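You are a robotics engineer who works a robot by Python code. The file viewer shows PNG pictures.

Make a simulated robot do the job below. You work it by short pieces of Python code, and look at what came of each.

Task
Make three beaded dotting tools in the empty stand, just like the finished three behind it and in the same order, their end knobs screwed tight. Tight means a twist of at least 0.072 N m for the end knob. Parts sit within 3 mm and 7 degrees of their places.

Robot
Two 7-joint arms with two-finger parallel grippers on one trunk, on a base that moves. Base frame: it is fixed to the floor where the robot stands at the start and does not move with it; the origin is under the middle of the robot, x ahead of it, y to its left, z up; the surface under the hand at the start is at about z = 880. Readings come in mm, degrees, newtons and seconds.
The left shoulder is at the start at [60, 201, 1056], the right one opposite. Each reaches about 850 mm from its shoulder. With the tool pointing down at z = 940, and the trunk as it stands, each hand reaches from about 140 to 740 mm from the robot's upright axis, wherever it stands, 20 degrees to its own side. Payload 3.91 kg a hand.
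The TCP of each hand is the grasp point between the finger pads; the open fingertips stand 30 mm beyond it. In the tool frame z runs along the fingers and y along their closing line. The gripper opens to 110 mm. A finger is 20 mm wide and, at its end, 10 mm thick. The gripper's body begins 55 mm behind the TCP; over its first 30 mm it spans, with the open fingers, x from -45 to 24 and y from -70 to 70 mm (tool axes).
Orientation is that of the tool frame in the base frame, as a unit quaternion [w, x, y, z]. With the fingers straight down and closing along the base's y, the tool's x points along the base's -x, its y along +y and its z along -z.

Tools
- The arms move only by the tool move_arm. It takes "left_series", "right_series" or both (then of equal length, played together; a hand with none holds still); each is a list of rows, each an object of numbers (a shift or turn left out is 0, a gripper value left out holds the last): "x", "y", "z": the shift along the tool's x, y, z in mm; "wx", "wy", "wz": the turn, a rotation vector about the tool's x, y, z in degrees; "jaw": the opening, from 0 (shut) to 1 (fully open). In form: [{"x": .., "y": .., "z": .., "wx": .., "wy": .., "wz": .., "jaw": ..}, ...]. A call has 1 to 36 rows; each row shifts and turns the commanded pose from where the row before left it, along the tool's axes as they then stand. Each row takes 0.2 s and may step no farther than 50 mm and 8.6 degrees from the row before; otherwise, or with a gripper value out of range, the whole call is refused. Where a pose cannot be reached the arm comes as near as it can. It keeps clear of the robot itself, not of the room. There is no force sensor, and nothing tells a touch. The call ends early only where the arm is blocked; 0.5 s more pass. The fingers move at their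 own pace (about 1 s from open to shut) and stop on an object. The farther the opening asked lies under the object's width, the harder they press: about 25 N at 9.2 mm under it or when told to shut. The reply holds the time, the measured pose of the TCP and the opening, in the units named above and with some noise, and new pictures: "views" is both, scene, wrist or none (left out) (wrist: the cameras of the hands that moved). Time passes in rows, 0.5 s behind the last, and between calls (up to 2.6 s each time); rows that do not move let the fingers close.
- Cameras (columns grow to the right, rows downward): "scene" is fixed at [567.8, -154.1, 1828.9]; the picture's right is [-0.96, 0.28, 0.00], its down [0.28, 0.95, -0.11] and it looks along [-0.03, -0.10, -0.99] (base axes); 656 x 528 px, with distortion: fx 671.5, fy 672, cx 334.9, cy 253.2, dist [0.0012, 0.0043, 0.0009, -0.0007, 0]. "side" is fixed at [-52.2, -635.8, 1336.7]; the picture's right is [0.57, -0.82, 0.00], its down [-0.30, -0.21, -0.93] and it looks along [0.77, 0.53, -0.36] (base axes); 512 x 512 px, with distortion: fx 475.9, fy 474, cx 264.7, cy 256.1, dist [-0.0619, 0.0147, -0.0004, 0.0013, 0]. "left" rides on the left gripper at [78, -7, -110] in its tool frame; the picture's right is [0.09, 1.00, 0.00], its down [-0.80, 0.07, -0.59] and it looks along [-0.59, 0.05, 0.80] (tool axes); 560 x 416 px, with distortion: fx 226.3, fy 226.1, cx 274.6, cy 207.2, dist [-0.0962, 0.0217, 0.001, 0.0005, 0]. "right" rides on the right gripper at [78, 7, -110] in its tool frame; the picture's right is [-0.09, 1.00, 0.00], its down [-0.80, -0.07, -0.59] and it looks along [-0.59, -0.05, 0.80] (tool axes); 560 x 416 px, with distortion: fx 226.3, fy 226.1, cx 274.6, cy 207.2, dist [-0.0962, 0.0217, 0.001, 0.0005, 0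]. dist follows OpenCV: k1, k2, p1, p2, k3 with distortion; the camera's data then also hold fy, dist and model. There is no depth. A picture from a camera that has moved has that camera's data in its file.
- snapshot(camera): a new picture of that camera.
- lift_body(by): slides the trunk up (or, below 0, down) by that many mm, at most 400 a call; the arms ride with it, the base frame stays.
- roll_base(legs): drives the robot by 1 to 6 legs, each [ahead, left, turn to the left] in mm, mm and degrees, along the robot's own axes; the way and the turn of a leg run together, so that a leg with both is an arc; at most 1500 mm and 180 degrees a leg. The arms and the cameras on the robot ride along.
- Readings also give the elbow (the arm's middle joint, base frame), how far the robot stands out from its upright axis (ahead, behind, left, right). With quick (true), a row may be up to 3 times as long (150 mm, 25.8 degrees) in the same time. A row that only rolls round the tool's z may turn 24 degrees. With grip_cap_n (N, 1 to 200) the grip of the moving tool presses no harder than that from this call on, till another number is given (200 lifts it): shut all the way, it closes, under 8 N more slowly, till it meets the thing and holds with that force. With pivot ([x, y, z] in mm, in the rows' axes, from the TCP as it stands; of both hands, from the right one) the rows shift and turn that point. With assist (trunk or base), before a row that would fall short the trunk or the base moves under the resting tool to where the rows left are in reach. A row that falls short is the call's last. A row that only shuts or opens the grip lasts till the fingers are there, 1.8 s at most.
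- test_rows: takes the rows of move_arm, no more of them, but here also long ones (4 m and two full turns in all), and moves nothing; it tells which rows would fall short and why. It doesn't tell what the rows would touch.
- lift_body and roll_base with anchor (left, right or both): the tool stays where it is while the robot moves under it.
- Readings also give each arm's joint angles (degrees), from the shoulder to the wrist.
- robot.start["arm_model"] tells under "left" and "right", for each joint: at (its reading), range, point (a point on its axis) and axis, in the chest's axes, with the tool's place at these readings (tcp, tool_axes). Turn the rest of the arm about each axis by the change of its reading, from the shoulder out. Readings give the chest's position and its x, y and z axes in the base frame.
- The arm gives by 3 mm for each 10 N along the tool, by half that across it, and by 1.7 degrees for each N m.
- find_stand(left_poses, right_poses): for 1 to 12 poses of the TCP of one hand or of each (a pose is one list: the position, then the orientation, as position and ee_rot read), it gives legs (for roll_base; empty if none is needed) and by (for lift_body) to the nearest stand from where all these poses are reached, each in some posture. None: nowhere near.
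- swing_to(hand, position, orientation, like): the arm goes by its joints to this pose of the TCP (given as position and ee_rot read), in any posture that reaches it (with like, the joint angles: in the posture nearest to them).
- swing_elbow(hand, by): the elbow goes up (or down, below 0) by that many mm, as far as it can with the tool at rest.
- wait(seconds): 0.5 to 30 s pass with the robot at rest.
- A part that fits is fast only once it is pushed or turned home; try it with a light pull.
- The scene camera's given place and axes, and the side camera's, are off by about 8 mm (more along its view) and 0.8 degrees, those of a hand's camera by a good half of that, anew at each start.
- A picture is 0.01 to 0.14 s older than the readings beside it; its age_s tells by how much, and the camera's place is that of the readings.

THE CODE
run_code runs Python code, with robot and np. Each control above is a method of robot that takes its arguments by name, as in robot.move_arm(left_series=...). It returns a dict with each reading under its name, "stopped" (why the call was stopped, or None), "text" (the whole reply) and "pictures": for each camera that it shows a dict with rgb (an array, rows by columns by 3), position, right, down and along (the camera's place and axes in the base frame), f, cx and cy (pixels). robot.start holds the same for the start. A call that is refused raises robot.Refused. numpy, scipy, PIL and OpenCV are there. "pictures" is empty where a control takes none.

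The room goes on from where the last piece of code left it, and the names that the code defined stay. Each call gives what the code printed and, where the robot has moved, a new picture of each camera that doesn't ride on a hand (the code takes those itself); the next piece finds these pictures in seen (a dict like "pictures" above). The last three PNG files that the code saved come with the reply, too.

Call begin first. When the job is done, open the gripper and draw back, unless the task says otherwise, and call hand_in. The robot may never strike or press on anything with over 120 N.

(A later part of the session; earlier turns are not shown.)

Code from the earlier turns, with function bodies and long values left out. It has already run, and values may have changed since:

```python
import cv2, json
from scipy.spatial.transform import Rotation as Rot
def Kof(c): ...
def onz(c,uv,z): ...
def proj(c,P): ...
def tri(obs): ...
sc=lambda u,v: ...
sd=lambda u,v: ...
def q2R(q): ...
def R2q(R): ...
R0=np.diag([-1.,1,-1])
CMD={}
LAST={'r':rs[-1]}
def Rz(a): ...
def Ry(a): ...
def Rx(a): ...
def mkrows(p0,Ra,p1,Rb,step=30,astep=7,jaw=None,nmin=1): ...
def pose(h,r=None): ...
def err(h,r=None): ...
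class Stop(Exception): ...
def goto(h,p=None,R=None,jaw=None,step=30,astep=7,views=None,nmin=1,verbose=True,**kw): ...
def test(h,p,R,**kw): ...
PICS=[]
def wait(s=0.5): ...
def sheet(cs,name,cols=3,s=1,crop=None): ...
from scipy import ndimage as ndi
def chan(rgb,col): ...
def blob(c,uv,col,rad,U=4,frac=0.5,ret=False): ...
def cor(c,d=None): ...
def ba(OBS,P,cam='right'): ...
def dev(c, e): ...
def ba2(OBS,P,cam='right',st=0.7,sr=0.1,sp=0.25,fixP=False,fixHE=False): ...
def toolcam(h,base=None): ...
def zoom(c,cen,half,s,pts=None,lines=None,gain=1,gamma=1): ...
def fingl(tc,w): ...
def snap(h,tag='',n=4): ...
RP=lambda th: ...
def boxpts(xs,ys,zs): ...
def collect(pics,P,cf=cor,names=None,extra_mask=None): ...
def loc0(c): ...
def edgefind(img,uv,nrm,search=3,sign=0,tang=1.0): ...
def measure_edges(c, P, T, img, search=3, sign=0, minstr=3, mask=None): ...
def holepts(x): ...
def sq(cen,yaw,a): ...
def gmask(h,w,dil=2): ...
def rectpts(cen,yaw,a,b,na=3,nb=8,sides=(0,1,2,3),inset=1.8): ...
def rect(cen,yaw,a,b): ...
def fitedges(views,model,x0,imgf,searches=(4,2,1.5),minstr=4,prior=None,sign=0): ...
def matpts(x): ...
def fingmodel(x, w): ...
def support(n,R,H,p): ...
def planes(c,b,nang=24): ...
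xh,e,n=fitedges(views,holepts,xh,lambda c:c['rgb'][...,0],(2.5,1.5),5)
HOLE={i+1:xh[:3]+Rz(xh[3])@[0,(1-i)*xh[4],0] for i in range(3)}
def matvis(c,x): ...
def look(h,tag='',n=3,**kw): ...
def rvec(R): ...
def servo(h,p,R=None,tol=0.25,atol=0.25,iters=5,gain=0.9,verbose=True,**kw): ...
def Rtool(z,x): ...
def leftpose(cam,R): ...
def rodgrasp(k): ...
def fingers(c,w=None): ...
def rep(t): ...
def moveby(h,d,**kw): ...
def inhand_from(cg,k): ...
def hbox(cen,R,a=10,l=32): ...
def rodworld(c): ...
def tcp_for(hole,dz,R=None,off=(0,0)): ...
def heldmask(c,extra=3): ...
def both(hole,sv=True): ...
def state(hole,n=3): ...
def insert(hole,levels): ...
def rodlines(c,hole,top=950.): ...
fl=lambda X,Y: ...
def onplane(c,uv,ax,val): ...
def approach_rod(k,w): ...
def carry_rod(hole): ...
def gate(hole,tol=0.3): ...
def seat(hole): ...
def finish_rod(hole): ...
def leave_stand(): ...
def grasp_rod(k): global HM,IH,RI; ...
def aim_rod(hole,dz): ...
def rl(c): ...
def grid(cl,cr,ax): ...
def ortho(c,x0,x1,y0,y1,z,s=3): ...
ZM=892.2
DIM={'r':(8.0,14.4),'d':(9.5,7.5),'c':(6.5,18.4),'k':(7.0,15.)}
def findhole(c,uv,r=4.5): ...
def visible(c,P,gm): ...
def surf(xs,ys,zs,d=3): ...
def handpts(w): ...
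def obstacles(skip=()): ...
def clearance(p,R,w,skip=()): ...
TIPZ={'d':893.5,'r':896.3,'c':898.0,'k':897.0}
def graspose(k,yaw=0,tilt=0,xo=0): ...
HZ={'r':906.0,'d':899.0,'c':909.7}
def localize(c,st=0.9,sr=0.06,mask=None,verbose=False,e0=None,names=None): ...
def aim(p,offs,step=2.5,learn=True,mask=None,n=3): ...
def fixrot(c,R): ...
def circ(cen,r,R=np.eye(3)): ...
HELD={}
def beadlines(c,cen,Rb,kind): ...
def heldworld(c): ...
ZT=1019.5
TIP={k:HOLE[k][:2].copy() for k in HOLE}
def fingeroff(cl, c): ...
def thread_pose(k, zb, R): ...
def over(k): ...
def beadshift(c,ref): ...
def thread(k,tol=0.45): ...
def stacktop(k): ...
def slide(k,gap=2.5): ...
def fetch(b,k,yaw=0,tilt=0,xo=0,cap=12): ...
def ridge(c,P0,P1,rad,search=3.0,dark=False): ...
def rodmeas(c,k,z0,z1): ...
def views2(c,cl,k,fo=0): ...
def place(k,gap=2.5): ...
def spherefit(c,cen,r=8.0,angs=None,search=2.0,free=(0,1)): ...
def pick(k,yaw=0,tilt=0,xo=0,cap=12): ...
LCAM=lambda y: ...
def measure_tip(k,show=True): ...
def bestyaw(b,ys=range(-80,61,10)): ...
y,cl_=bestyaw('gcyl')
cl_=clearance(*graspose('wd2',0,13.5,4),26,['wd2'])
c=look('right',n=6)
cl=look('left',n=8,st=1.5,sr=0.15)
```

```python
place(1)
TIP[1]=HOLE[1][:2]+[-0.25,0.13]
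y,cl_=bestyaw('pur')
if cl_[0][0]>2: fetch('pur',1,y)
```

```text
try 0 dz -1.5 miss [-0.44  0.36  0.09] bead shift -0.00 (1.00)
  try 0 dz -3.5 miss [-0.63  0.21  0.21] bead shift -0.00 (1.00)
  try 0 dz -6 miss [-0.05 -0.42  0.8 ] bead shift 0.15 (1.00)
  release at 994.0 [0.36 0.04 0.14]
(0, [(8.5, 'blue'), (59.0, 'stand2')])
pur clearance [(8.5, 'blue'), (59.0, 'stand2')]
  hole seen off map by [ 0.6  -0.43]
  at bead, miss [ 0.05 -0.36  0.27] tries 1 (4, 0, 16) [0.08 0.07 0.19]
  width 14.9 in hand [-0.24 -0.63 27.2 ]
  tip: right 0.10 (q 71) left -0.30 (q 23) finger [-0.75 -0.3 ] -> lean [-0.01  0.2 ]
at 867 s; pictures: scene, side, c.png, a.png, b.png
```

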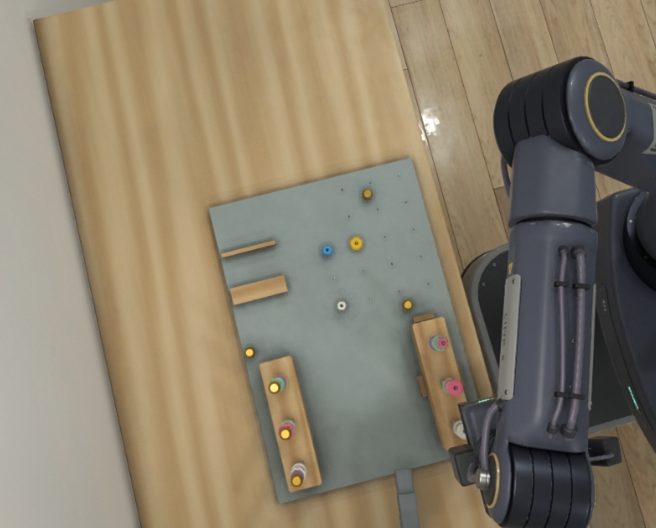

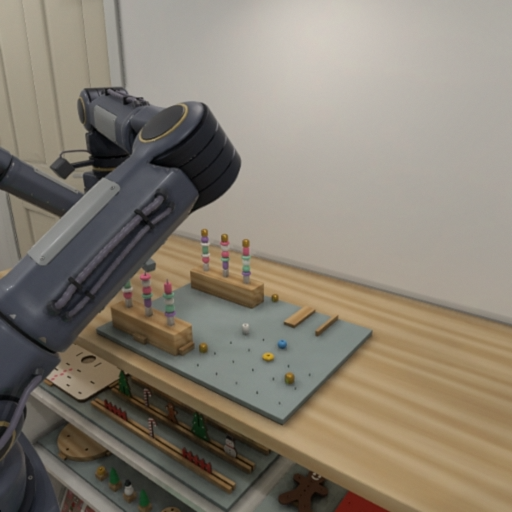

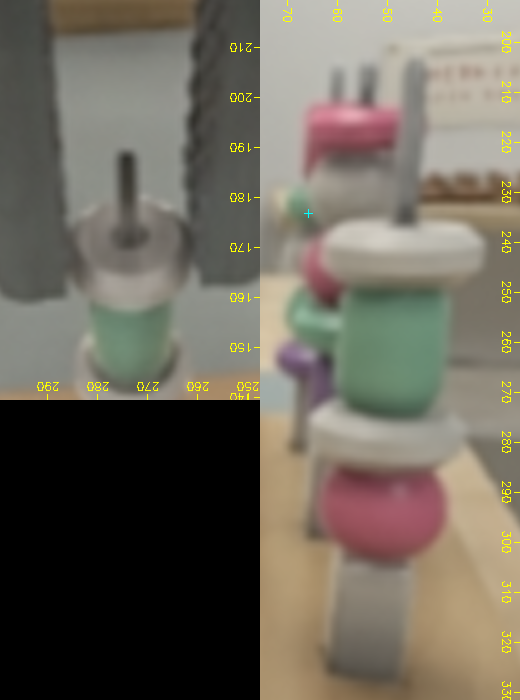

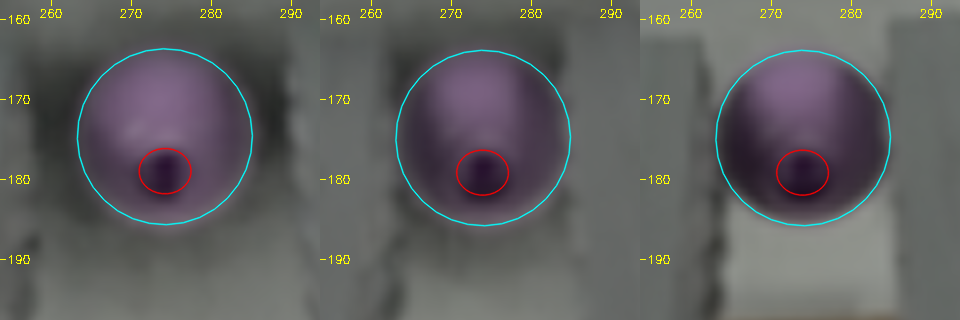

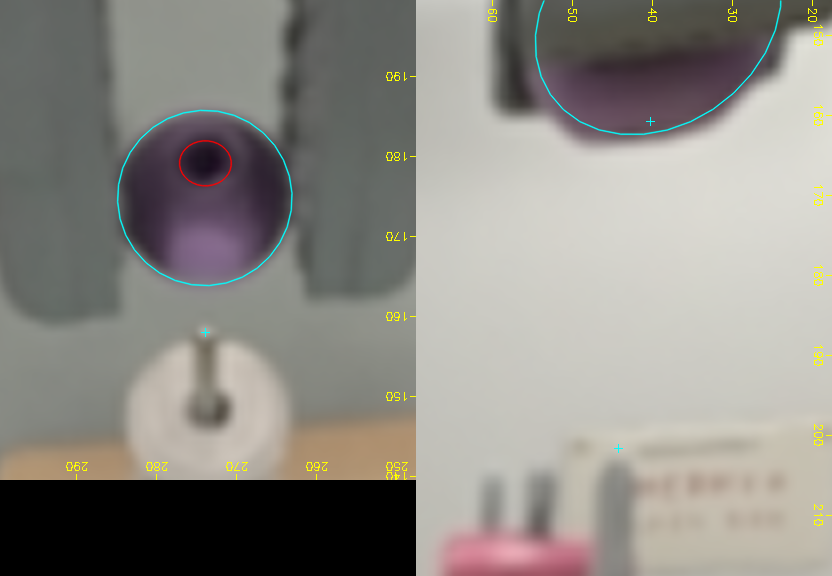

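```python
HELD['t']+=[-0.25,0,0.4]
place(1)
for b in('knobB','knobC','knobA'):
    print(b,[(y,clearance(*graspose(b,y),21,[b])) for y in(-110,-90,-70,-45,-20,0,20,45,70,90)])
p,R=graspose('knobC',-90); print(test('right',p,R))
```

```text
try 1 dz -1.5 miss [-0.73 -0.03 -0.08] bead shift -0.00 (1.00)
  try 1 dz -3.5 miss [ 0.27 -0.37  0.07] bead shift -0.00 (1.00)
  try 1 dz -6 miss [0.27 0.08 0.16] bead shift -0.00 (1.00)
  release at 1001.5 [-0.29 -0.46  0.08]
knobB [(-110, [(2.3, 'blk'), (14.3, 'rod3')]), (-90, [(8.8, 'blk'), (6.1, 'rod2')]), (-70, [(7.9, 'blk'), (6.0, 'rod2')]), (-45, [(2.4, 'stand'), (9.3, 'rod3')]), (-20, [(-3.5, 'blk'), (-0.0, 'rod3')]), (0, [(-2.6, 'blk'), (-8.7, 'rod3')]), (20, [(-2.8, 'blk'), (-8.3, 'rod3')]), (45, [(-3.3, 'blk'), (-8.0, 'rod3')]), (70, [(2.3, 'blk'), (-8.7, 'rod3')]), (90, [(8.8, 'blk'), (0.1, 'rod3')])]
knobC [(-110, [(-0.9, 'stand2'), (0.3, 'fin')]), (-90, [(6.5, 'stand2'), (11.9, 'fin')]), (-70, [(10.9, 'stand2'), (6.5, 'fin')]), (-45, [(10.0, 'stand2'), (6.6, 'fin')]), (-20, [(4.4, 'stand2'), (13.7, 'fin')]), (0, [(-1.5, 'stand2'), (-0.6, 'fin')]), (20, [(-2.4, 'stand2'), (-7.5, 'fin')]), (45, [(-2.5, 'stand2'), (-8.7, 'fin')]), (70, [(-0.9, 'stand2'), (-7.8, 'fin')]), (90, [(6.5, 'stand2'), (-8.2, 'fin')])]
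knobA [(-110, [(7.9, 'pin'), (84.5, 'pin')]), (-90, [(5.5, 'pin'), (81.8, 'blue')]), (-70, [(1.2, 'pin'), (78.9, 'blue')]), (-45, [(-0.5, 'pin'), (80.1, 'blue')]), (-20, [(-0.5, 'pin'), (76.6, 'blue')]), (0, [(-0.4, 'pin'), (78.2, 'blue')]), (20, [(2.4, 'pin'), (82.3, 'yd')]), (45, [(0.2, 'pin'), (83.1, 'yd')]), (70, [(7.9, 'pin'), (80.6, 'blue')]), (90, [(5.5, 'pin'), (76.3, 'blue')])]
every row is in reach
at 881 s; pictures: scene, side, c.png
```

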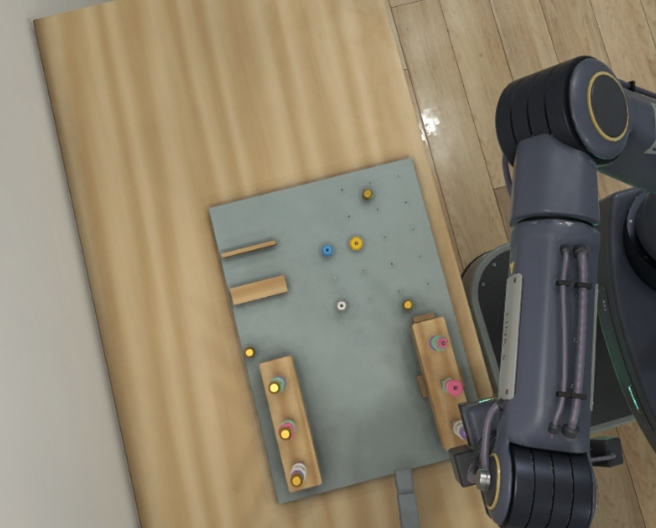

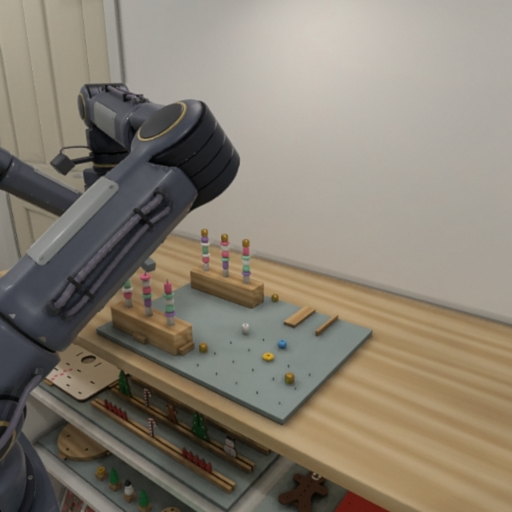

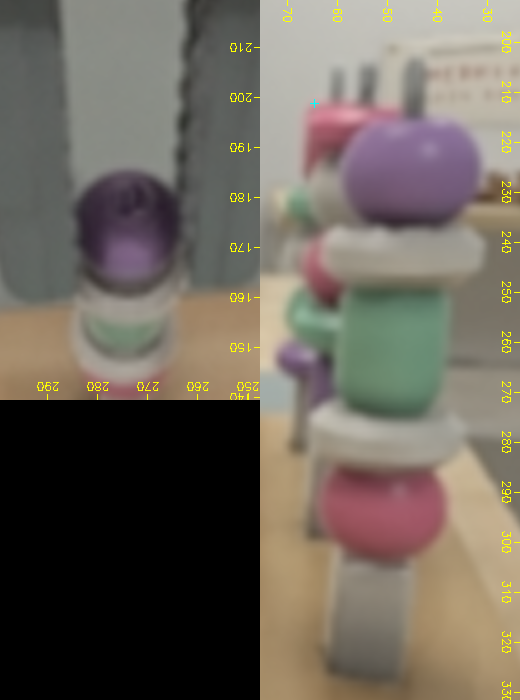

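```python
TIPZ['k']=895.5; DIM['k']=(7.0,15.)
def beadlines(c,cen,Rb,kind):
    r,h=DIM[kind]
    if kind=='k': return [(proj(c,circ(cen+Rb[:,2]*h/2,4.8,Rb)),(255,0,0)),(proj(c,circ(cen-Rb[:,2]*(h/2-0.5),r,Rb)),(0,255,255)),(proj(c,circ(cen+Rb[:,2]*(h/2-4),r,Rb)),(0,255,255))]
    L=[(proj(c,circ(cen+Rb[:,2]*(HZ.get(kind,907)-ZM-0.3-h/2),2.3,Rb)),(255,0,0))]
    return L
RL2=Rz(-18)@Rtool([0,-np.cos(np.radians(15)),-np.sin(np.radians(15))],[-1,0,0])
def left_watch(k): goto('left',leftpose([500,HOLE[k][1]+160,1020],RL2),RL2,step=25,verbose=False)
goto('left',leftpose([500,220,1020],RL2),RL2,step=25,verbose=False)
pick('knobB',-88,cap=15)
print(LAST['r']['right_width'])
R=Rz(xh[3])@HELD['R'].T; HELD['RT']=R
goto('right',thread_pose(3,ZT+70,R),R); left_watch(3); wait()
c=look('right',n=6,verbose=True); cl=look('left',n=8,st=1.5,sr=0.15,verbose=True)
cen,Rb=heldworld(c)
sheet([np.rot90(zoom(cl,proj(cl,cen),28,10,gamma=0.7),-1).copy(),np.rot90(zoom(cl,proj(cl,cen),28,10,gamma=0.7,lines=beadlines(cl,cen,Rb,'k')),-1).copy()],'b.png',2)
```

```text
knobB clearance [(9.2, 'blk'), (4.5, 'rod3')]
  at bead, miss [-0.02  0.08  0.02] tries 1 (1, 0, 13) [0.15 0.27 0.23]
  width 14.2 in hand [ 0.01  0.22 25.33]
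14.2
right at [ 437.9 -104.1 1126.7] err [-7.62 -4.38  4.37] [ 0.43  0.35 -0.02] w 14.2
loc (2, 36, 43) res 0.21 dev [ 0.73  0.43  1.23  0.03 -0.   -0.01] sd [0.22 0.26 0.28]
loc (1, 0, 21) res 0.20 dev [ 0.16  2.35 -1.47  0.1   0.03 -0.03] sd [0.54 1.81 0.91]
at 904 s; pictures: scene, side, a.png, b.png
```

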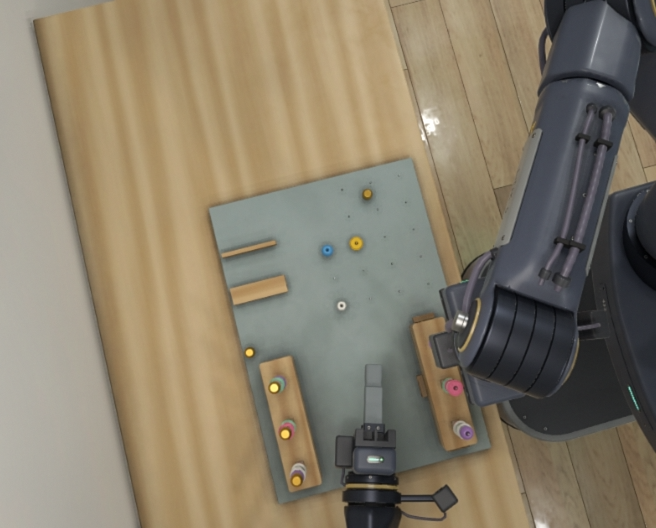

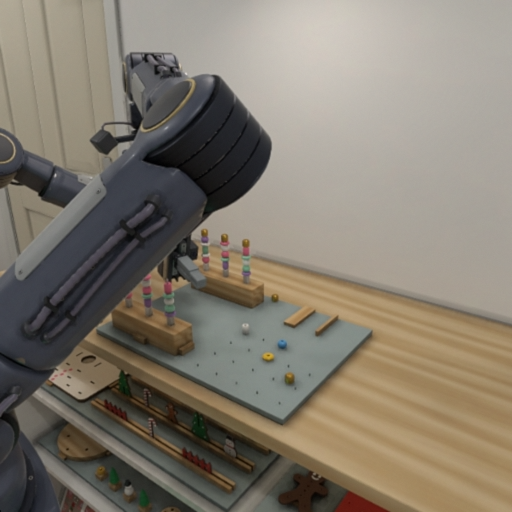

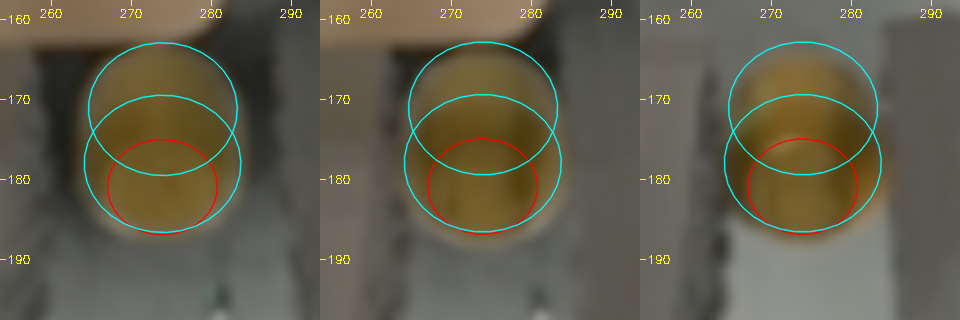

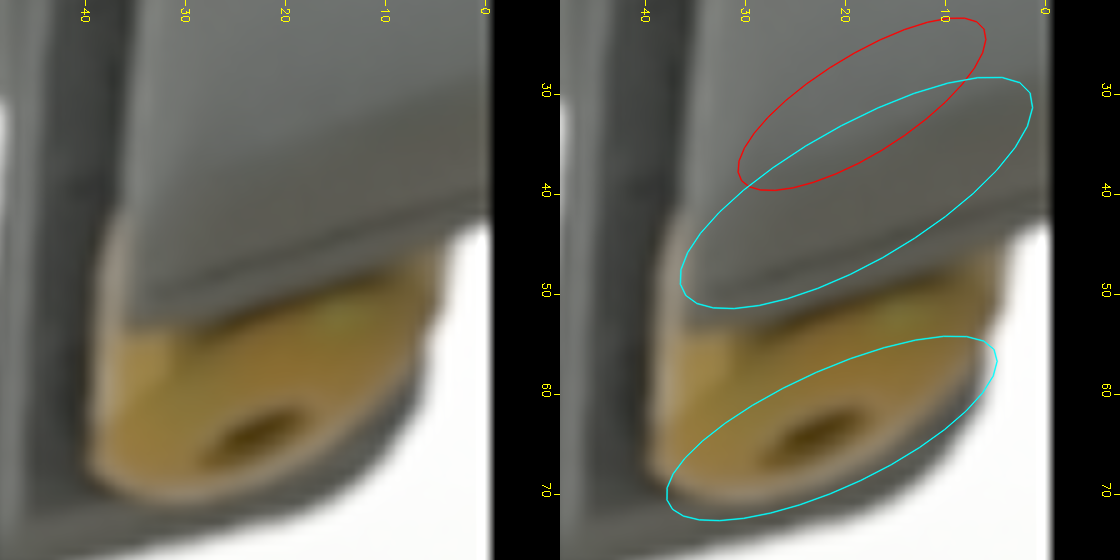

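```python
DIM['k']=(7.5,15.)
def resync(h,c=None):
    if c is None:
        c=snap(h,n=1)
    CMD[h]=[c['tcp'].copy(),Rot.from_matrix(c['R']).as_matrix()]
resync('right',c); print(err('left')); resync('left'); left_watch(3)
HELD['t']+=[-0.8,0,0]
R=HELD['RT']; goto('right',thread_pose(3,ZT+30,R),R,step=15,verbose=False); c=look('right'); fixrot(c,R); HELD['offs']=[CMD['right'][0]-c['tcp']]
aim(thread_pose(3,ZT+16,R),HELD['offs'],5); aim(thread_pose(3,ZT+6,R),HELD['offs'],4)
def rect_view(cl,cen,ax,hw,hh,s=16,gamma=0.75):
    # metric view in the vertical plane through cen, at right angles to the line of sight; x to the picture's right = ax
    U,V=np.meshgrid(np.arange(-hw,hw,1/s)+.5/s,np.arange(hh,-hh,-1/s)-.5/s)
    P=cen+U[...,None]*ax+V[...,None]*np.array([0,0,1.]); uv=proj(cl,P.reshape(-1,3)).astype(np.float32)
    return cv2.remap(cl['rgb'].astype(np.float32),uv[:,0].reshape(U.shape),uv[:,1].reshape(U.shape),cv2.INTER_CUBIC)
def sideax(cl,cen):
    d=cen-cl['position']; ax=np.cross([0,0,1.],d); return ax/np.linalg.norm(ax)*(1 if ax[0]>0 else -1)
def ruled(im,hw,hh,z0,s=16,gamma=0.75):
    o=np.ascontiguousarray((255*np.clip(im/255,0,1)**gamma).astype(np.uint8))
    for x in range(-hw,hw+1): u=int((x+hw)*s); cv2.line(o,(u,0),(u,12 if x%5==0 else 5),(255,0,0),1); cv2.line(o,(u,o.shape[0]),(u,o.shape[0]-(12 if x%5==0 else 5)),(255,0,0),1)
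    for z in range(int(np.ceil(z0-hh)),int(z0+hh)+1):
        v=int((z0+hh-z)*s); cv2.line(o,(0,v),(12 if z%5==0 else 5,v),(255,0,0),1)
        if z%5==0: cv2.putText(o,str(z),(14,v+4),0,0.45,(255,0,0),1)
    for v in range(0,o.shape[0],12): cv2.line(o,(hw*s,v),(hw*s,v+2),(0,255,255),1)
    return o
def side(k,z0=1020,hw=18,hh=18,n=8,cl=None):
    cl=cl or look('left',n=n,st=1.0,sr=0.1); cen=np.r_[TIP[k],z0]; im=rect_view(cl,cen,sideax(cl,cen),hw,hh)
    return cl,im,ruled(im,hw,hh,z0)
c=look('right',n=6,verbose=True); print(c['tcp']-thread_pose(3,ZT+6,R))
cl,im,o=side(3,1022); print(cl['sd'],cl['position'],fingeroff(cl,c))
sheet([o,zoom(c,(274,172),26,11,lines=beadlines(c,*heldworld(c),'k'),gamma=0.7)],'a.png',2)
```

```text
(array([-1.75,  2.13, -1.35]), array([-0.12, -0.09,  0.09]))
loc (2, 33, 35) res 0.21 dev [ 0.18 -0.75  0.86  0.01  0.01  0.13] sd [0.15 0.21 0.21]
[ 0.17 -0.03  0.39]
[0.44 1.34 0.66 0.09 0.1  0.12] [ 499.73   61.87 1018.8 ] [np.float64(-0.042053535136130964), np.float64(-0.32681463489022444)]
at 909 s; pictures: scene, side, a.png
```

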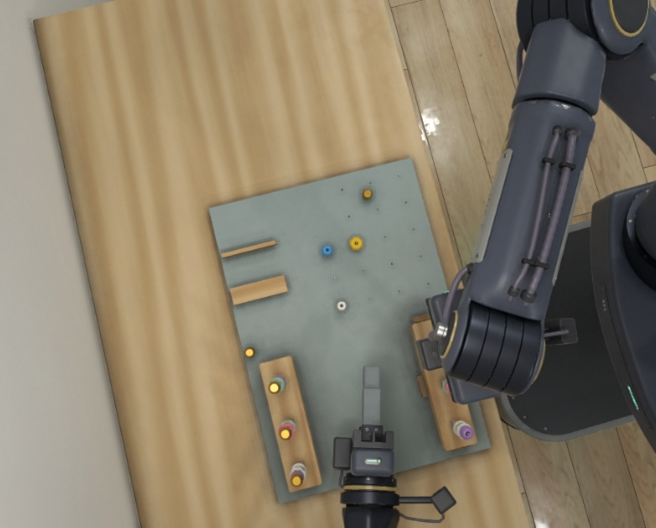

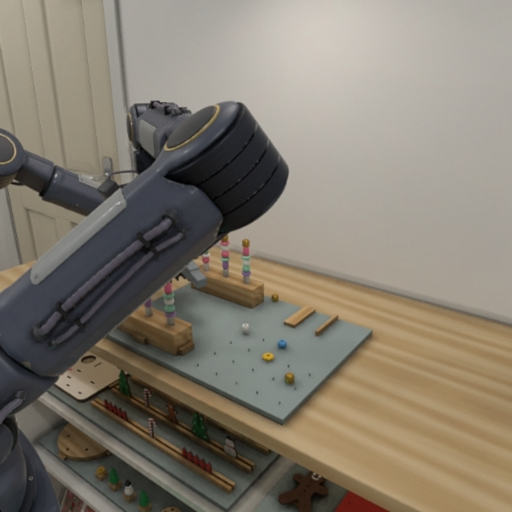

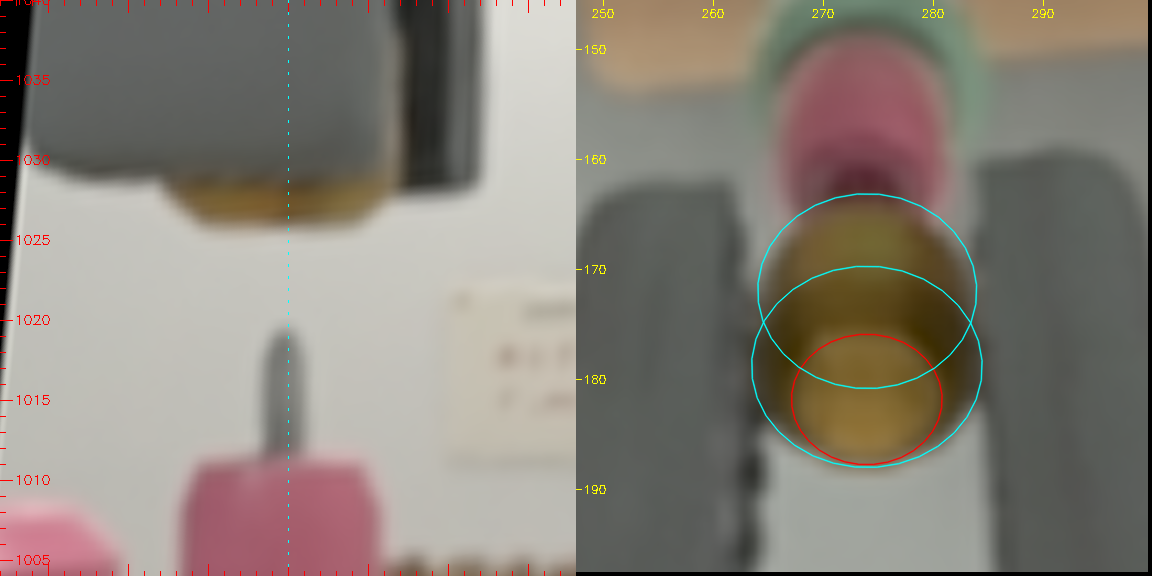

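```python
HELD['t']+=[0.4,0,0]
def kgo(k,dz,learn=False,step=1.5,R=None):
    R=HELD['RT'] if R is None else R
    p=thread_pose(k,ZT+dz,R); c=aim(p,HELD['offs'],step,learn); return c,c['tcp']-p
def gapprof(im,z0,hw=18,hh=18,s=16):
    cols=np.r_[int((hw-4.2)*s):int((hw-2.6)*s),int((hw+2.4)*s):int((hw+4.0)*s)]
    pr=im[:,cols].mean(1); z=z0+hh-(np.arange(len(pr))+.5)/s
    return z,pr
def knobz(im,z0):
    z,pr=gapprof(im,z0); b=pr[:,2]; g=ndi.gaussian_filter1d(b,4,order=1)
    sel=np.where((z>1008)&(z<1030))[0]; i=sel[g[sel].argmax()]; s2=sel[sel>i]; j=s2[g[s2].argmin()]
    return round(z[i],2),round(z[j],2),round(b[i:j+1].max(),0)
for tr in range(10):
    c,e=kgo(3,1.5,True)
    if np.hypot(*e[:2])<0.4: break
    kgo(3,3.5,True)
print('gate',tr,e); ims=[]
for dz in(-1,-2.2,-3.4,-4.6,-5.8):
    c,e=kgo(3,dz); cl,im,o=side(3,1020,n=4); ims.append(o[140:520,100:480]); print(dz,'miss',e,'knob bottom, stack top',knobz(im,1020))
    if e[2]>1.2: break
sheet(ims,'a.png',3)
```

```text
gate 0 [ 0.36 -0.04  0.42]
-1 miss [-0.08 -0.45 -0.08] knob bottom, stack top (np.float64(1018.72), np.float64(1011.22), np.float32(169.0))
-2.2 miss [ 0.07 -0.7   0.44] knob bottom, stack top (np.float64(1017.72), np.float64(1011.03), np.float32(166.0))
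-3.4 miss [ 0.33 -0.58 -0.07] knob bottom, stack top (np.float64(1016.16), np.float64(1011.28), np.float32(169.0))
-4.6 miss [-0.54 -0.38  0.41] knob bottom, stack top (np.float64(1015.47), np.float64(1011.28), np.float32(171.0))
-5.8 miss [-0.06 -0.38  0.33] knob bottom, stack top (np.float64(1013.91), np.float64(1011.22), np.float32(169.0))
at 916 s; pictures: scene, side, a.png
```

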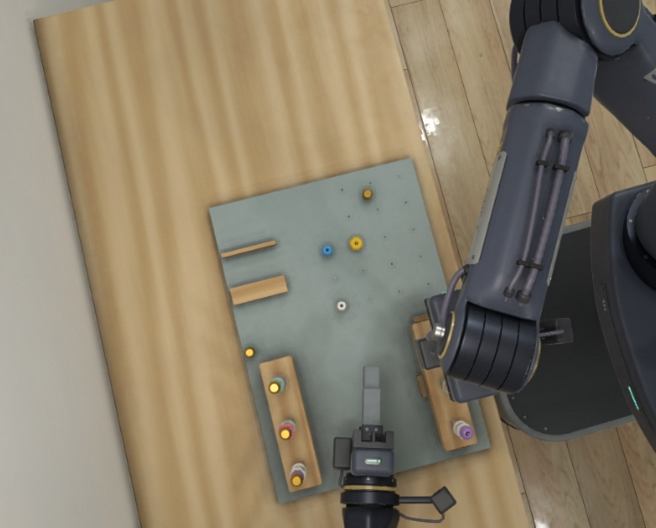

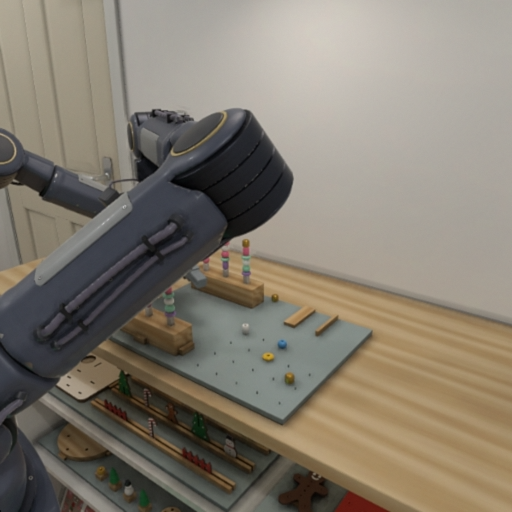

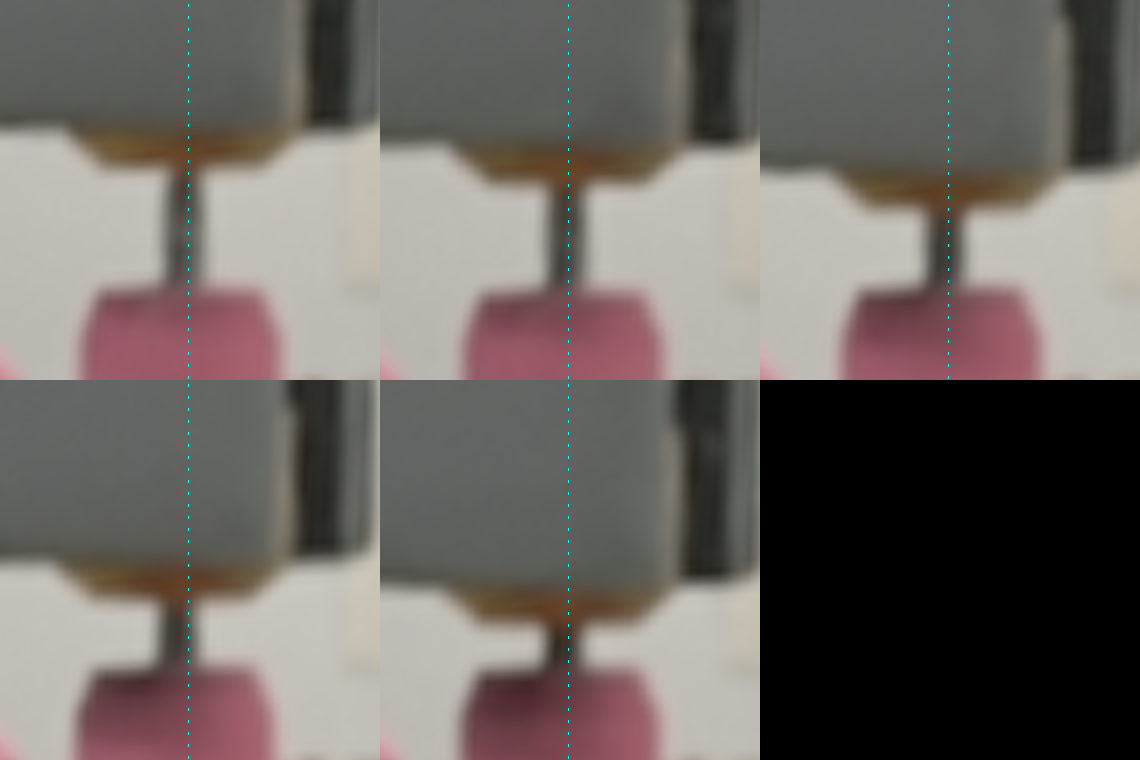

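```python
ims=[]
for dz in(-6.6,-7.4,-8.2):
    c,e=kgo(3,dz); cl,im,o=side(3,1020,n=6); ims.append(o[200:560,100:480]); print(dz,'miss',e,'hand says',(ZT+dz+e[2]).round(2),'knob bottom, stack top',knobz(im,1020))
    if e[2]>1.3: break
sheet(ims,'a.png',3)
```

```text
-6.6 miss [ 0.05 -0.39  0.01] hand says 1012.91 knob bottom, stack top (np.float64(1013.41), np.float64(1011.72), np.float32(141.0))
-7.4 miss [-0.7  -0.3   0.37] hand says 1012.47 knob bottom, stack top (np.float64(1012.66), np.float64(1011.03), np.float32(141.0))
-8.2 miss [-0.51 -0.28  1.11] hand says 1012.41 knob bottom, stack top (np.float64(1013.03), np.float64(1011.41), np.float32(136.0))
at 918 s; pictures: scene, side, a.png
```

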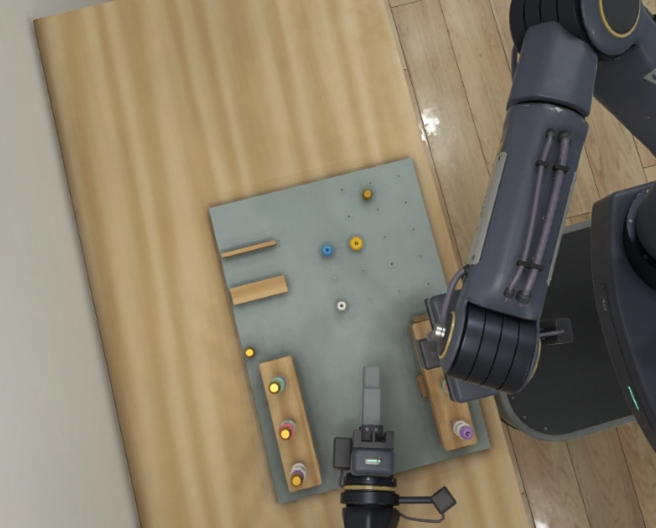

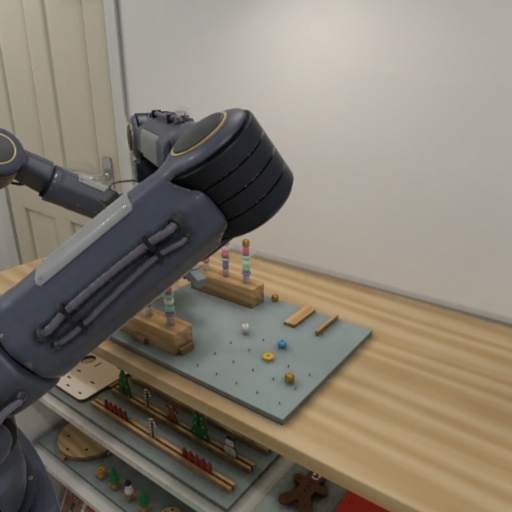

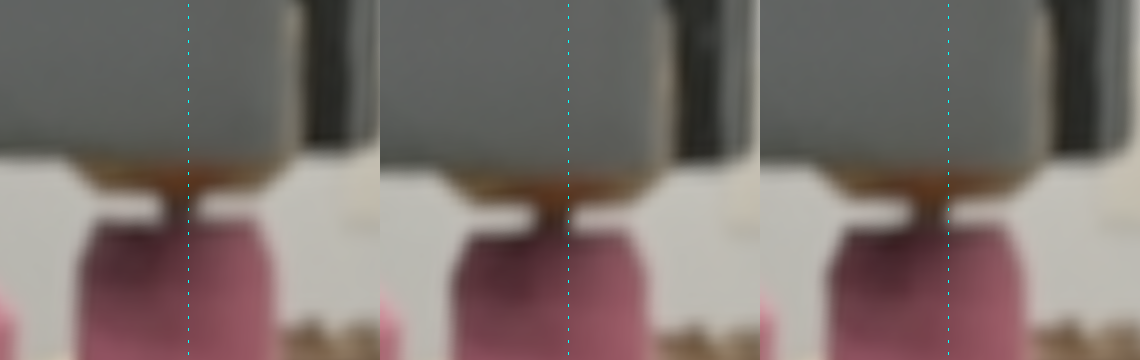

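```python
CLF={'c':cl}
def sidefix(k,n=4,z0=1016):
    s=snap('left','fix',n); c=dict(CLF['c']); c['rgb']=s['rgb']; PICS.pop()
    cen=np.r_[TIP[k],z0]; im=rect_view(c,cen,sideax(c,cen),18,18); return im
def gap(im,z0=1016):
    z,pr=gapprof(im,z0); b=(pr[:,2]/255)**2.2
    sel=np.where((z>1009.5)&(z<1014))[0]; i=sel[b[sel].argmax()]
    wall=np.median((im[(z>1009)&(z<1012)][:,int((18+8.5)*16):int((18+9.5)*16),2]/255)**2.2)
    w=slice(i-32,i+33); base=np.linspace(b[i-32],b[i+32],65)
    return round(float(((b[w]-base).clip(0)).sum()/16/(wall-base.mean())),2),round(float(z[i]),2)
def yawlag():
    s=snap('right','lag',1); PICS.pop(); return rvec(CMD['right'][1].T@s['R'])[2],s['tcp']-CMD['right'][0]
def turn(deg,dz=0,per=10,k=None,log=True):
    n=int(np.ceil(abs(deg)/per)); rows=[dict(wz=deg/n,z=dz/n) for i in range(n)]
    r=robot.move_arm(right_series=rows); LAST['r']=r
    if r['stopped']: print(r['text']); resync('right'); raise Stop(r['stopped'])
    CMD['right']=[CMD['right'][0]+CMD['right'][1][:,2]*dz,CMD['right'][1]@Rz(deg)]
    HELD['turned']=HELD.get('turned',0)+(deg if r['right_width']<16 else 0)
    if log:
        wait(0.5); l,e=yawlag(); im=sidefix(k); HELD['im']=im
        print('turned %4.0f J7 %6.1f lag %.2f pos'%(HELD['turned'],LAST['r']['right_joint angles'][6],l),e,'w',LAST['r']['right_width'],'gap',gap(im))
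print(LAST['r']['right_joint angles'],[l for l in LAST['r']['text'].split('\n') if 'allow' in l])
print('start',yawlag(),gap(sidefix(3)))
ims=[]
for i in range(3):
    turn(30,0,10,3); ims.append(ruled(HELD['im'],18,18,1016)[140:500,100:480])
print(LAST['r']['right_joint angles'])
sheet(ims,'a.png',3)
```

```text
[21.6, 44.1, 69.5, 94.7, -53.7, 89.2, 60.1] []
start (np.float64(-0.036027948711881135), array([ 0.4 , -0.49,  1.17])) (0.97, 1012.16)
turned   30 J7   87.6 lag 0.17 pos [-0.67 -0.51  1.73] w 14.2 gap (0.9, 1012.03)
turned   60 J7  114.7 lag 0.09 pos [-1.49  0.71  0.25] w 14.2 gap (0.85, 1012.03)
turned   90 J7  142.5 lag 0.36 pos [ 0.21 -0.27  1.14] w 14.2 gap (0.75, 1012.03)
[13.2, 34.6, 51.9, 94.6, -43.0, 80.4, 142.5]
at 923 s; pictures: scene, side, a.png
```

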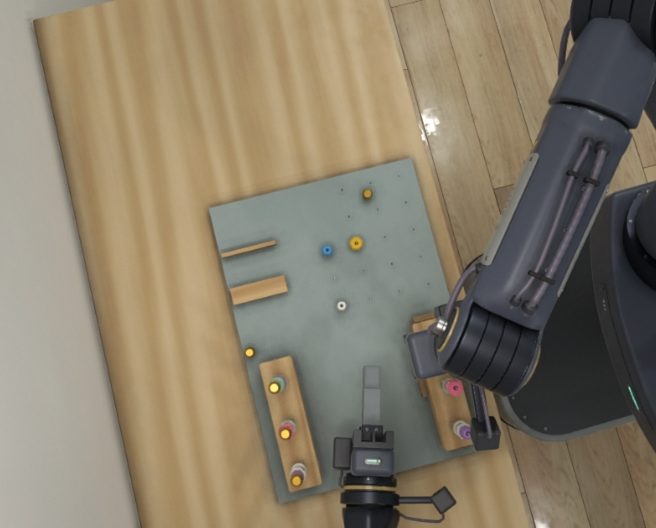

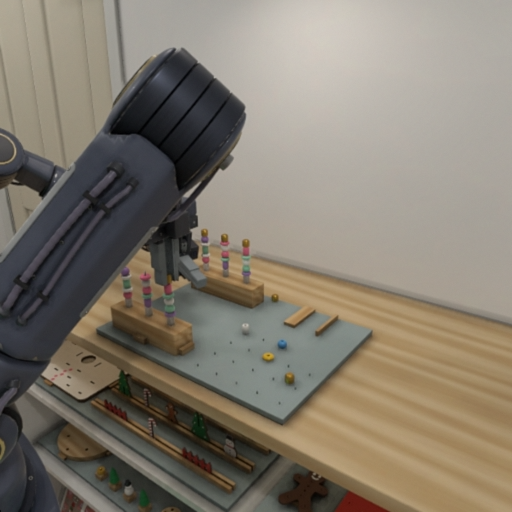

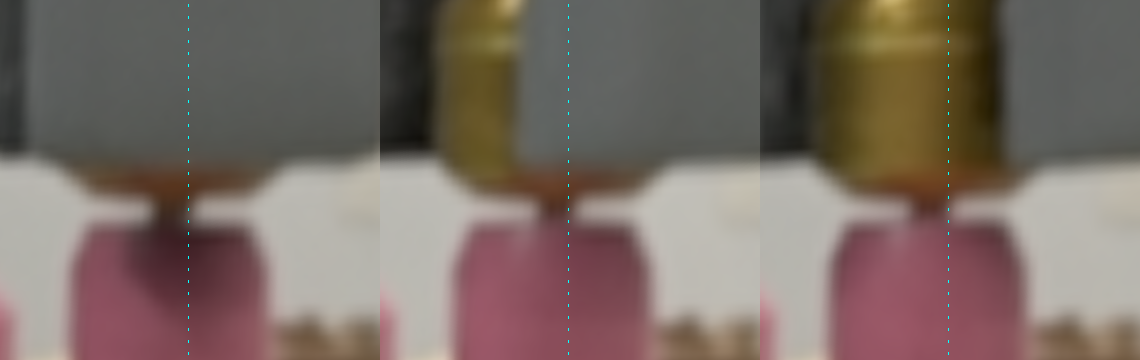

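```python
def regrip(k,back,ztip,cap,xy=None):
    goto('right',jaw=24/110,verbose=False); wait(0.3 if 0 else 0.5)
    turn(-back,0,20,log=False)
    xy=TIP[k] if xy is None else xy
    R=CMD['right'][1]; c=look('right'); yaw=np.degrees(np.arctan2(-c['R'][1,0],-c['R'][0,0])); Rw=Rz(yaw)@R0
    resync('right',c); goto('right',None,Rw,verbose=False)
    p=np.r_[xy,ztip+30]; offs=[np.zeros(3)]
    for i in range(5):
        c=aim(p+[0,0,0.6*(i%2)],offs); e=c['tcp']-p
        if i>0 and abs(e[:2]).max()<0.4 and abs(e[2])<0.8: break
    print('regrip yaw %.0f miss'%yaw,e,c['nlm'],c['sd'][:3],'J7',LAST['r']['right_joint angles'][6])
    goto('right',jaw=0,grip_cap_n=cap,verbose=False); wait(0.7)
    l,e=yawlag(); im=sidefix(k); HELD['im']=im; print('gripped lag %.2f pos'%l,e,'w',LAST['r']['right_width'],'gap',gap(im))
    return c
c=regrip(3,180,1015.7,15)
ims=[ruled(HELD['im'],18,18,1016)[140:500,100:480]]
for i in range(6):
    turn(30,0.12,10,3); 
    if i%3==2: ims.append(ruled(HELD['im'],18,18,1016)[140:500,100:480])
sheet(ims,'a.png',3)
```

```text
regrip yaw 88 miss [-0.23  0.31  0.19] (1, 21, 19) [0.15 0.19 0.34] J7 -23.6
gripped lag 0.08 pos [1.04 0.81 0.17] w 14.4 gap (0.73, 1012.03)
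turned  120 J7    3.7 lag -0.04 pos [ 1.47 -0.95  0.05] w 14.4 gap (0.67, 1012.09)
turned  150 J7   31.5 lag 0.19 pos [ 0.43 -0.03  0.96] w 14.4 gap (0.82, 1012.34)
turned  180 J7   59.0 lag -0.12 pos [ 0.99  0.2  -0.12] w 14.4 gap (0.57, 1012.03)
turned  210 J7   86.6 lag 0.15 pos [0.05 0.61 0.56] w 14.4 gap (0.6, 1012.09)
turned  240 J7  114.7 lag 0.11 pos [-1.14  1.05 -0.23] w 14.4 gap (0.44, 1011.97)
turned  270 J7  141.7 lag -0.12 pos [-1.66  0.36  0.63] w 14.4 gap (0.43, 1012.03)
at 940 s; pictures: scene, side, a.png
```

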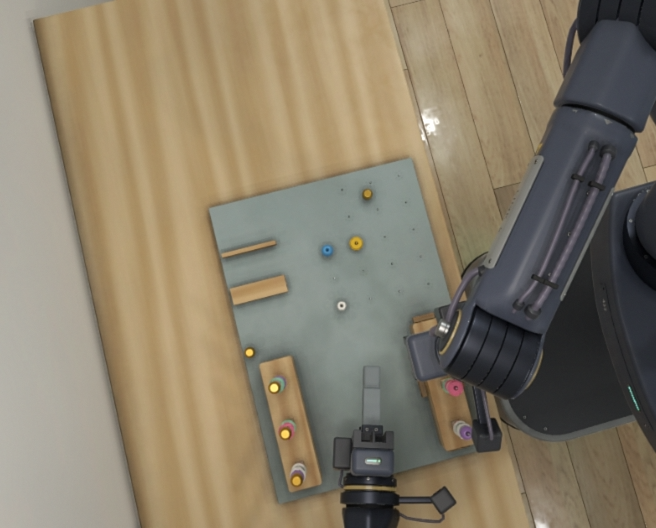

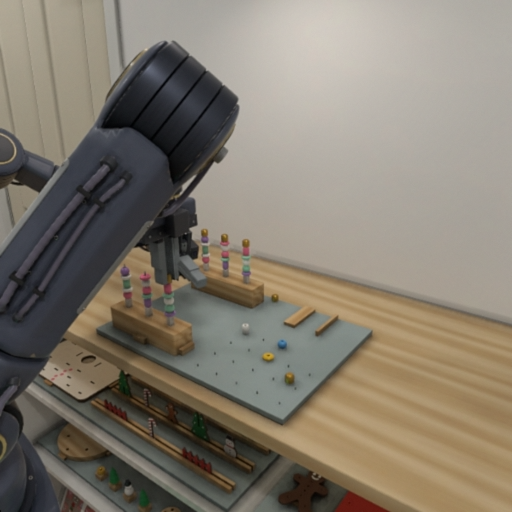

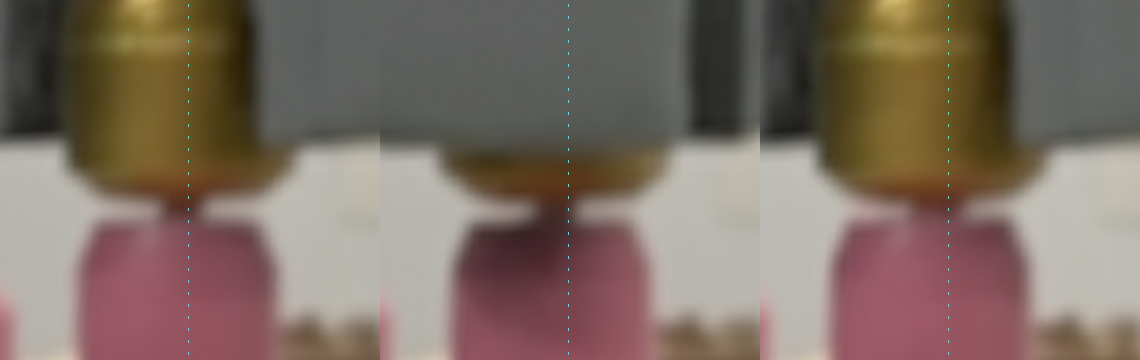

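```python
c=regrip(3,180,1015.2,15)
ims=[ruled(HELD['im'],18,18,1016)[140:500,100:480]]
for i in range(6):
    turn(30,0.14,10,3); 
    if i%3==2: ims.append(ruled(HELD['im'],18,18,1016)[140:500,100:480])
sheet(ims,'a.png',3)
```

```text
regrip yaw 88 miss [-0.45  0.21 -0.45] (1, 21, 19) [0.15 0.19 0.35] J7 -24.2
gripped lag 0.14 pos [ 0.29 -1.04  0.43] w 14.4 gap (0.45, 1012.03)
turned  300 J7    4.0 lag 0.19 pos [0.99 0.46 0.88] w 14.4 gap (0.34, 1011.91)
turned  330 J7   31.8 lag 0.26 pos [-0.21  1.25  0.  ] w 14.4 gap (0.29, 1011.97)
turned  360 J7   60.0 lag 0.50 pos [-0.56  0.11  1.51] w 14.4 gap (0.21, 1011.84)
turned  390 J7   86.7 lag 0.38 pos [ 0.23  0.47 -0.13] w 14.4 gap (0.13, 1011.34)
turned  420 J7  114.3 lag 0.39 pos [-0.4  -1.04  1.34] w 14.4 gap (0.34, 1011.91)
turned  450 J7  141.7 lag 0.13 pos [-1.38  1.01  0.18] w 14.4 gap (0.23, 1011.91)
at 959 s; pictures: scene, side, a.png
```

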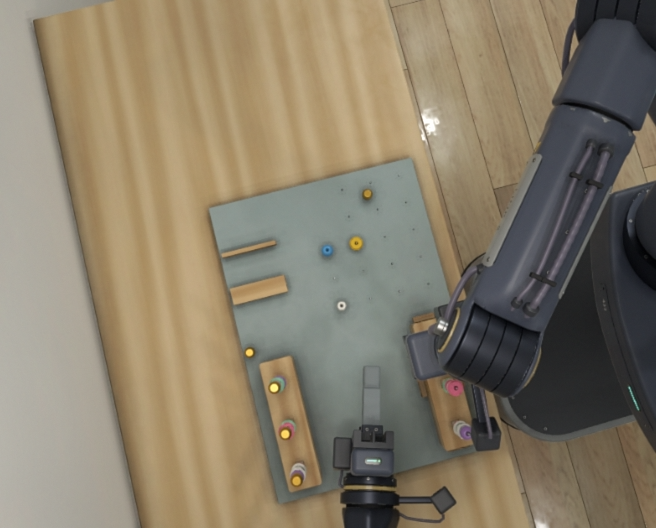

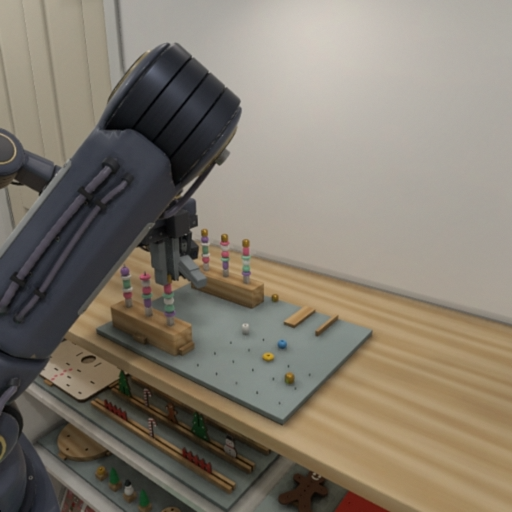

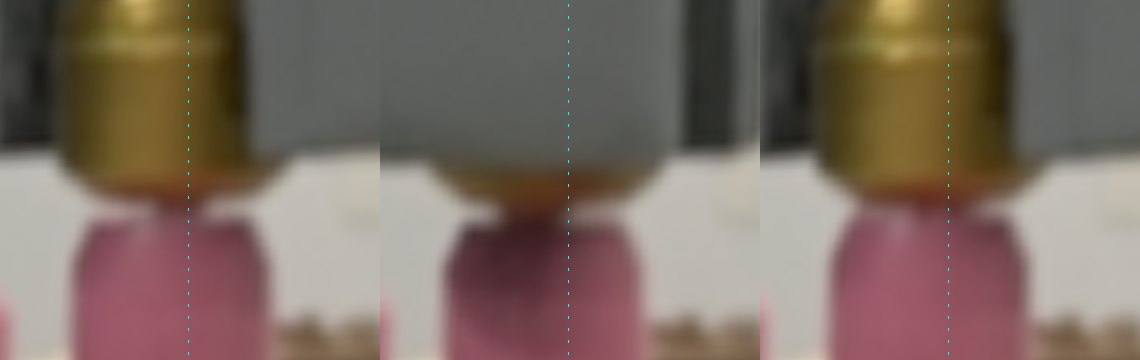

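```python
c=regrip(3,90,1019.5,5)
c=look('right'); z0=c['tcp'][2]; o0=CMD['right'][0][2]-z0; print('start off',o0)
for i in range(8):
    moveby('right',[0,0,-1.0],step=0.5); wait(0.5); c=look('right')
    print('cmd %.1f hand moved %.2f give %.2f reading give %.2f'%(i+1,z0-c['tcp'][2],c['tcp'][2]-CMD['right'][0][2],pose('right')[0][2]-CMD['right'][0][2]),'w',LAST['r']['right_width'],gap(sidefix(3)))
    if z0-c['tcp'][2]>4.5: break
zb=c['tcp'][2]
goto('right',np.r_[CMD['right'][0][:2],zb],verbose=False)
goto('right',jaw=24/110,verbose=False); wait(0.5)
im=sidefix(3,8); print(gap(im)); sheet([ruled(im,18,18,1016)],'a.png')
```

```text
regrip yaw -2 miss [ 0.29 -0.07  0.33] (2, 32, 36) [0.16 0.23 0.21] J7 59.3
gripped lag 0.07 pos [ 0.91 -0.17 -1.24] w 14.7 gap (0.17, 1011.97)
start off 0.09193379008775082
cmd 1.0 hand moved 0.42 give 0.49 reading give 0.87 w 14.7 (0.18, 1011.78)
cmd 2.0 hand moved 1.15 give 0.76 reading give 1.67 w 14.6 (0.14, 1011.34)
cmd 3.0 hand moved 1.65 give 1.25 reading give 0.57 w 15.0 (0.13, 1011.47)
cmd 4.0 hand moved 2.93 give 0.97 reading give 1.67 w 14.8 (0.14, 1011.53)
cmd 5.0 hand moved 3.98 give 0.93 reading give 1.37 w 14.8 (0.14, 1011.47)
cmd 6.0 hand moved 5.24 give 0.67 reading give 1.37 w 14.7 (0.13, 1011.53)
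(0.05, 1011.53)
at 975 s; pictures: scene, side, a.png
```

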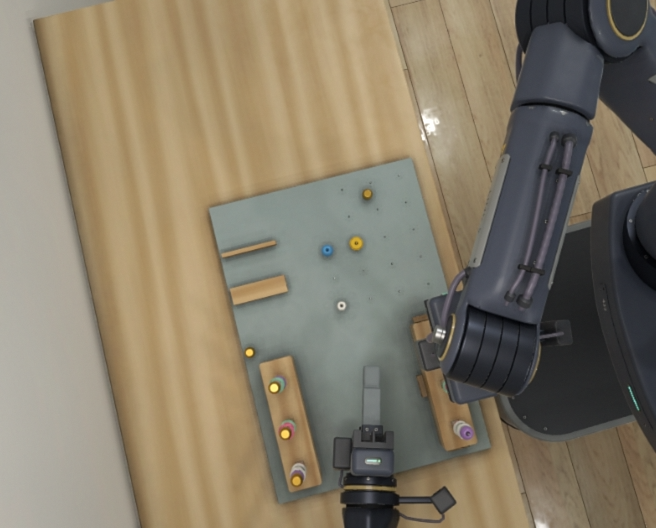

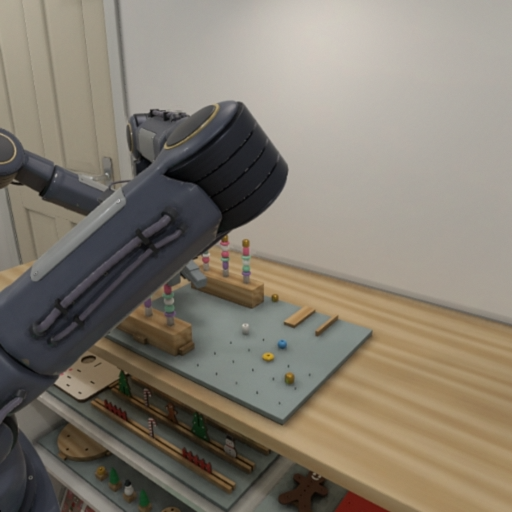

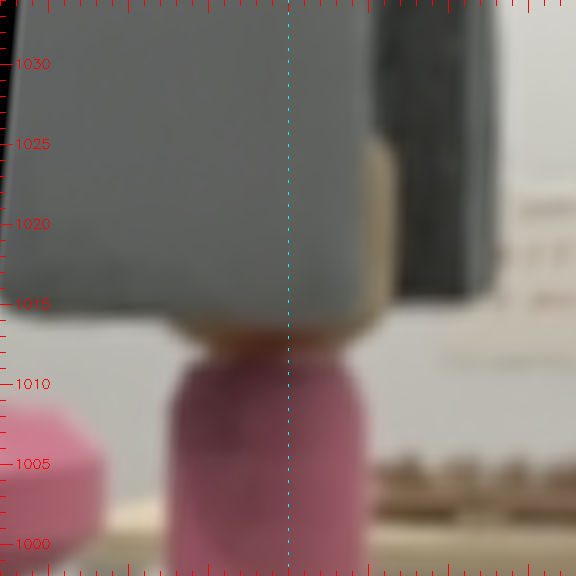

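```python
def slidetest(k,cap,maxgive=6.5):
    p=np.r_[TIP[k],1019.5+30]; offs=[]
    c=look('right'); offs.append(CMD['right'][0]-c['tcp']); offs[0][2]=0
    for i in range(5): c=aim(p+[0,0,1.2*(4-i)/2],offs)
    base=np.mean([o[2] for o in offs[1:]])
    goto('right',jaw=0,grip_cap_n=cap,verbose=False); wait(0.7)
    c=look('right'); z0=c['tcp'][2]; out=[]
    for i in range(12):
        moveby('right',[0,0,-1.0],step=0.5); c=look('right',n=2)
        g=c['tcp'][2]-CMD['right'][0][2]+base; out.append((round(z0-c['tcp'][2],2),round(g,2)))
        if z0-c['tcp'][2]>4.5 or g>maxgive: break
    print(cap,'N: (moved, give)',[(float(a),float(b)) for a,b in out],'w',LAST['r']['right_width'])
    goto('right',np.r_[CMD['right'][0][:2],c['tcp'][2]+base],step=1.5,verbose=False)
    goto('right',jaw=24/110,verbose=False); wait(0.5)
slidetest(3,15); slidetest(3,25)
im=sidefix(3,8); print(gap(im)); sheet([ruled(im,18,18,1016)],'a.png')
```

```text
15 N: (moved, give) [(0.22, 1.13), (0.35, 2.01), (0.36, 2.99), (0.86, 3.49), (2.21, 3.14), (2.25, 4.11), (3.37, 3.98), (4.56, 3.79)] w 14.7
25 N: (moved, give) [(0.01, 0.95), (0.04, 1.92), (0.13, 2.83), (0.15, 3.81), (0.2, 4.76), (0.38, 5.58), (0.32, 6.64)] w 14.0
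(0.08, 1011.47)
at 1003 s; pictures: scene, side, a.png
```

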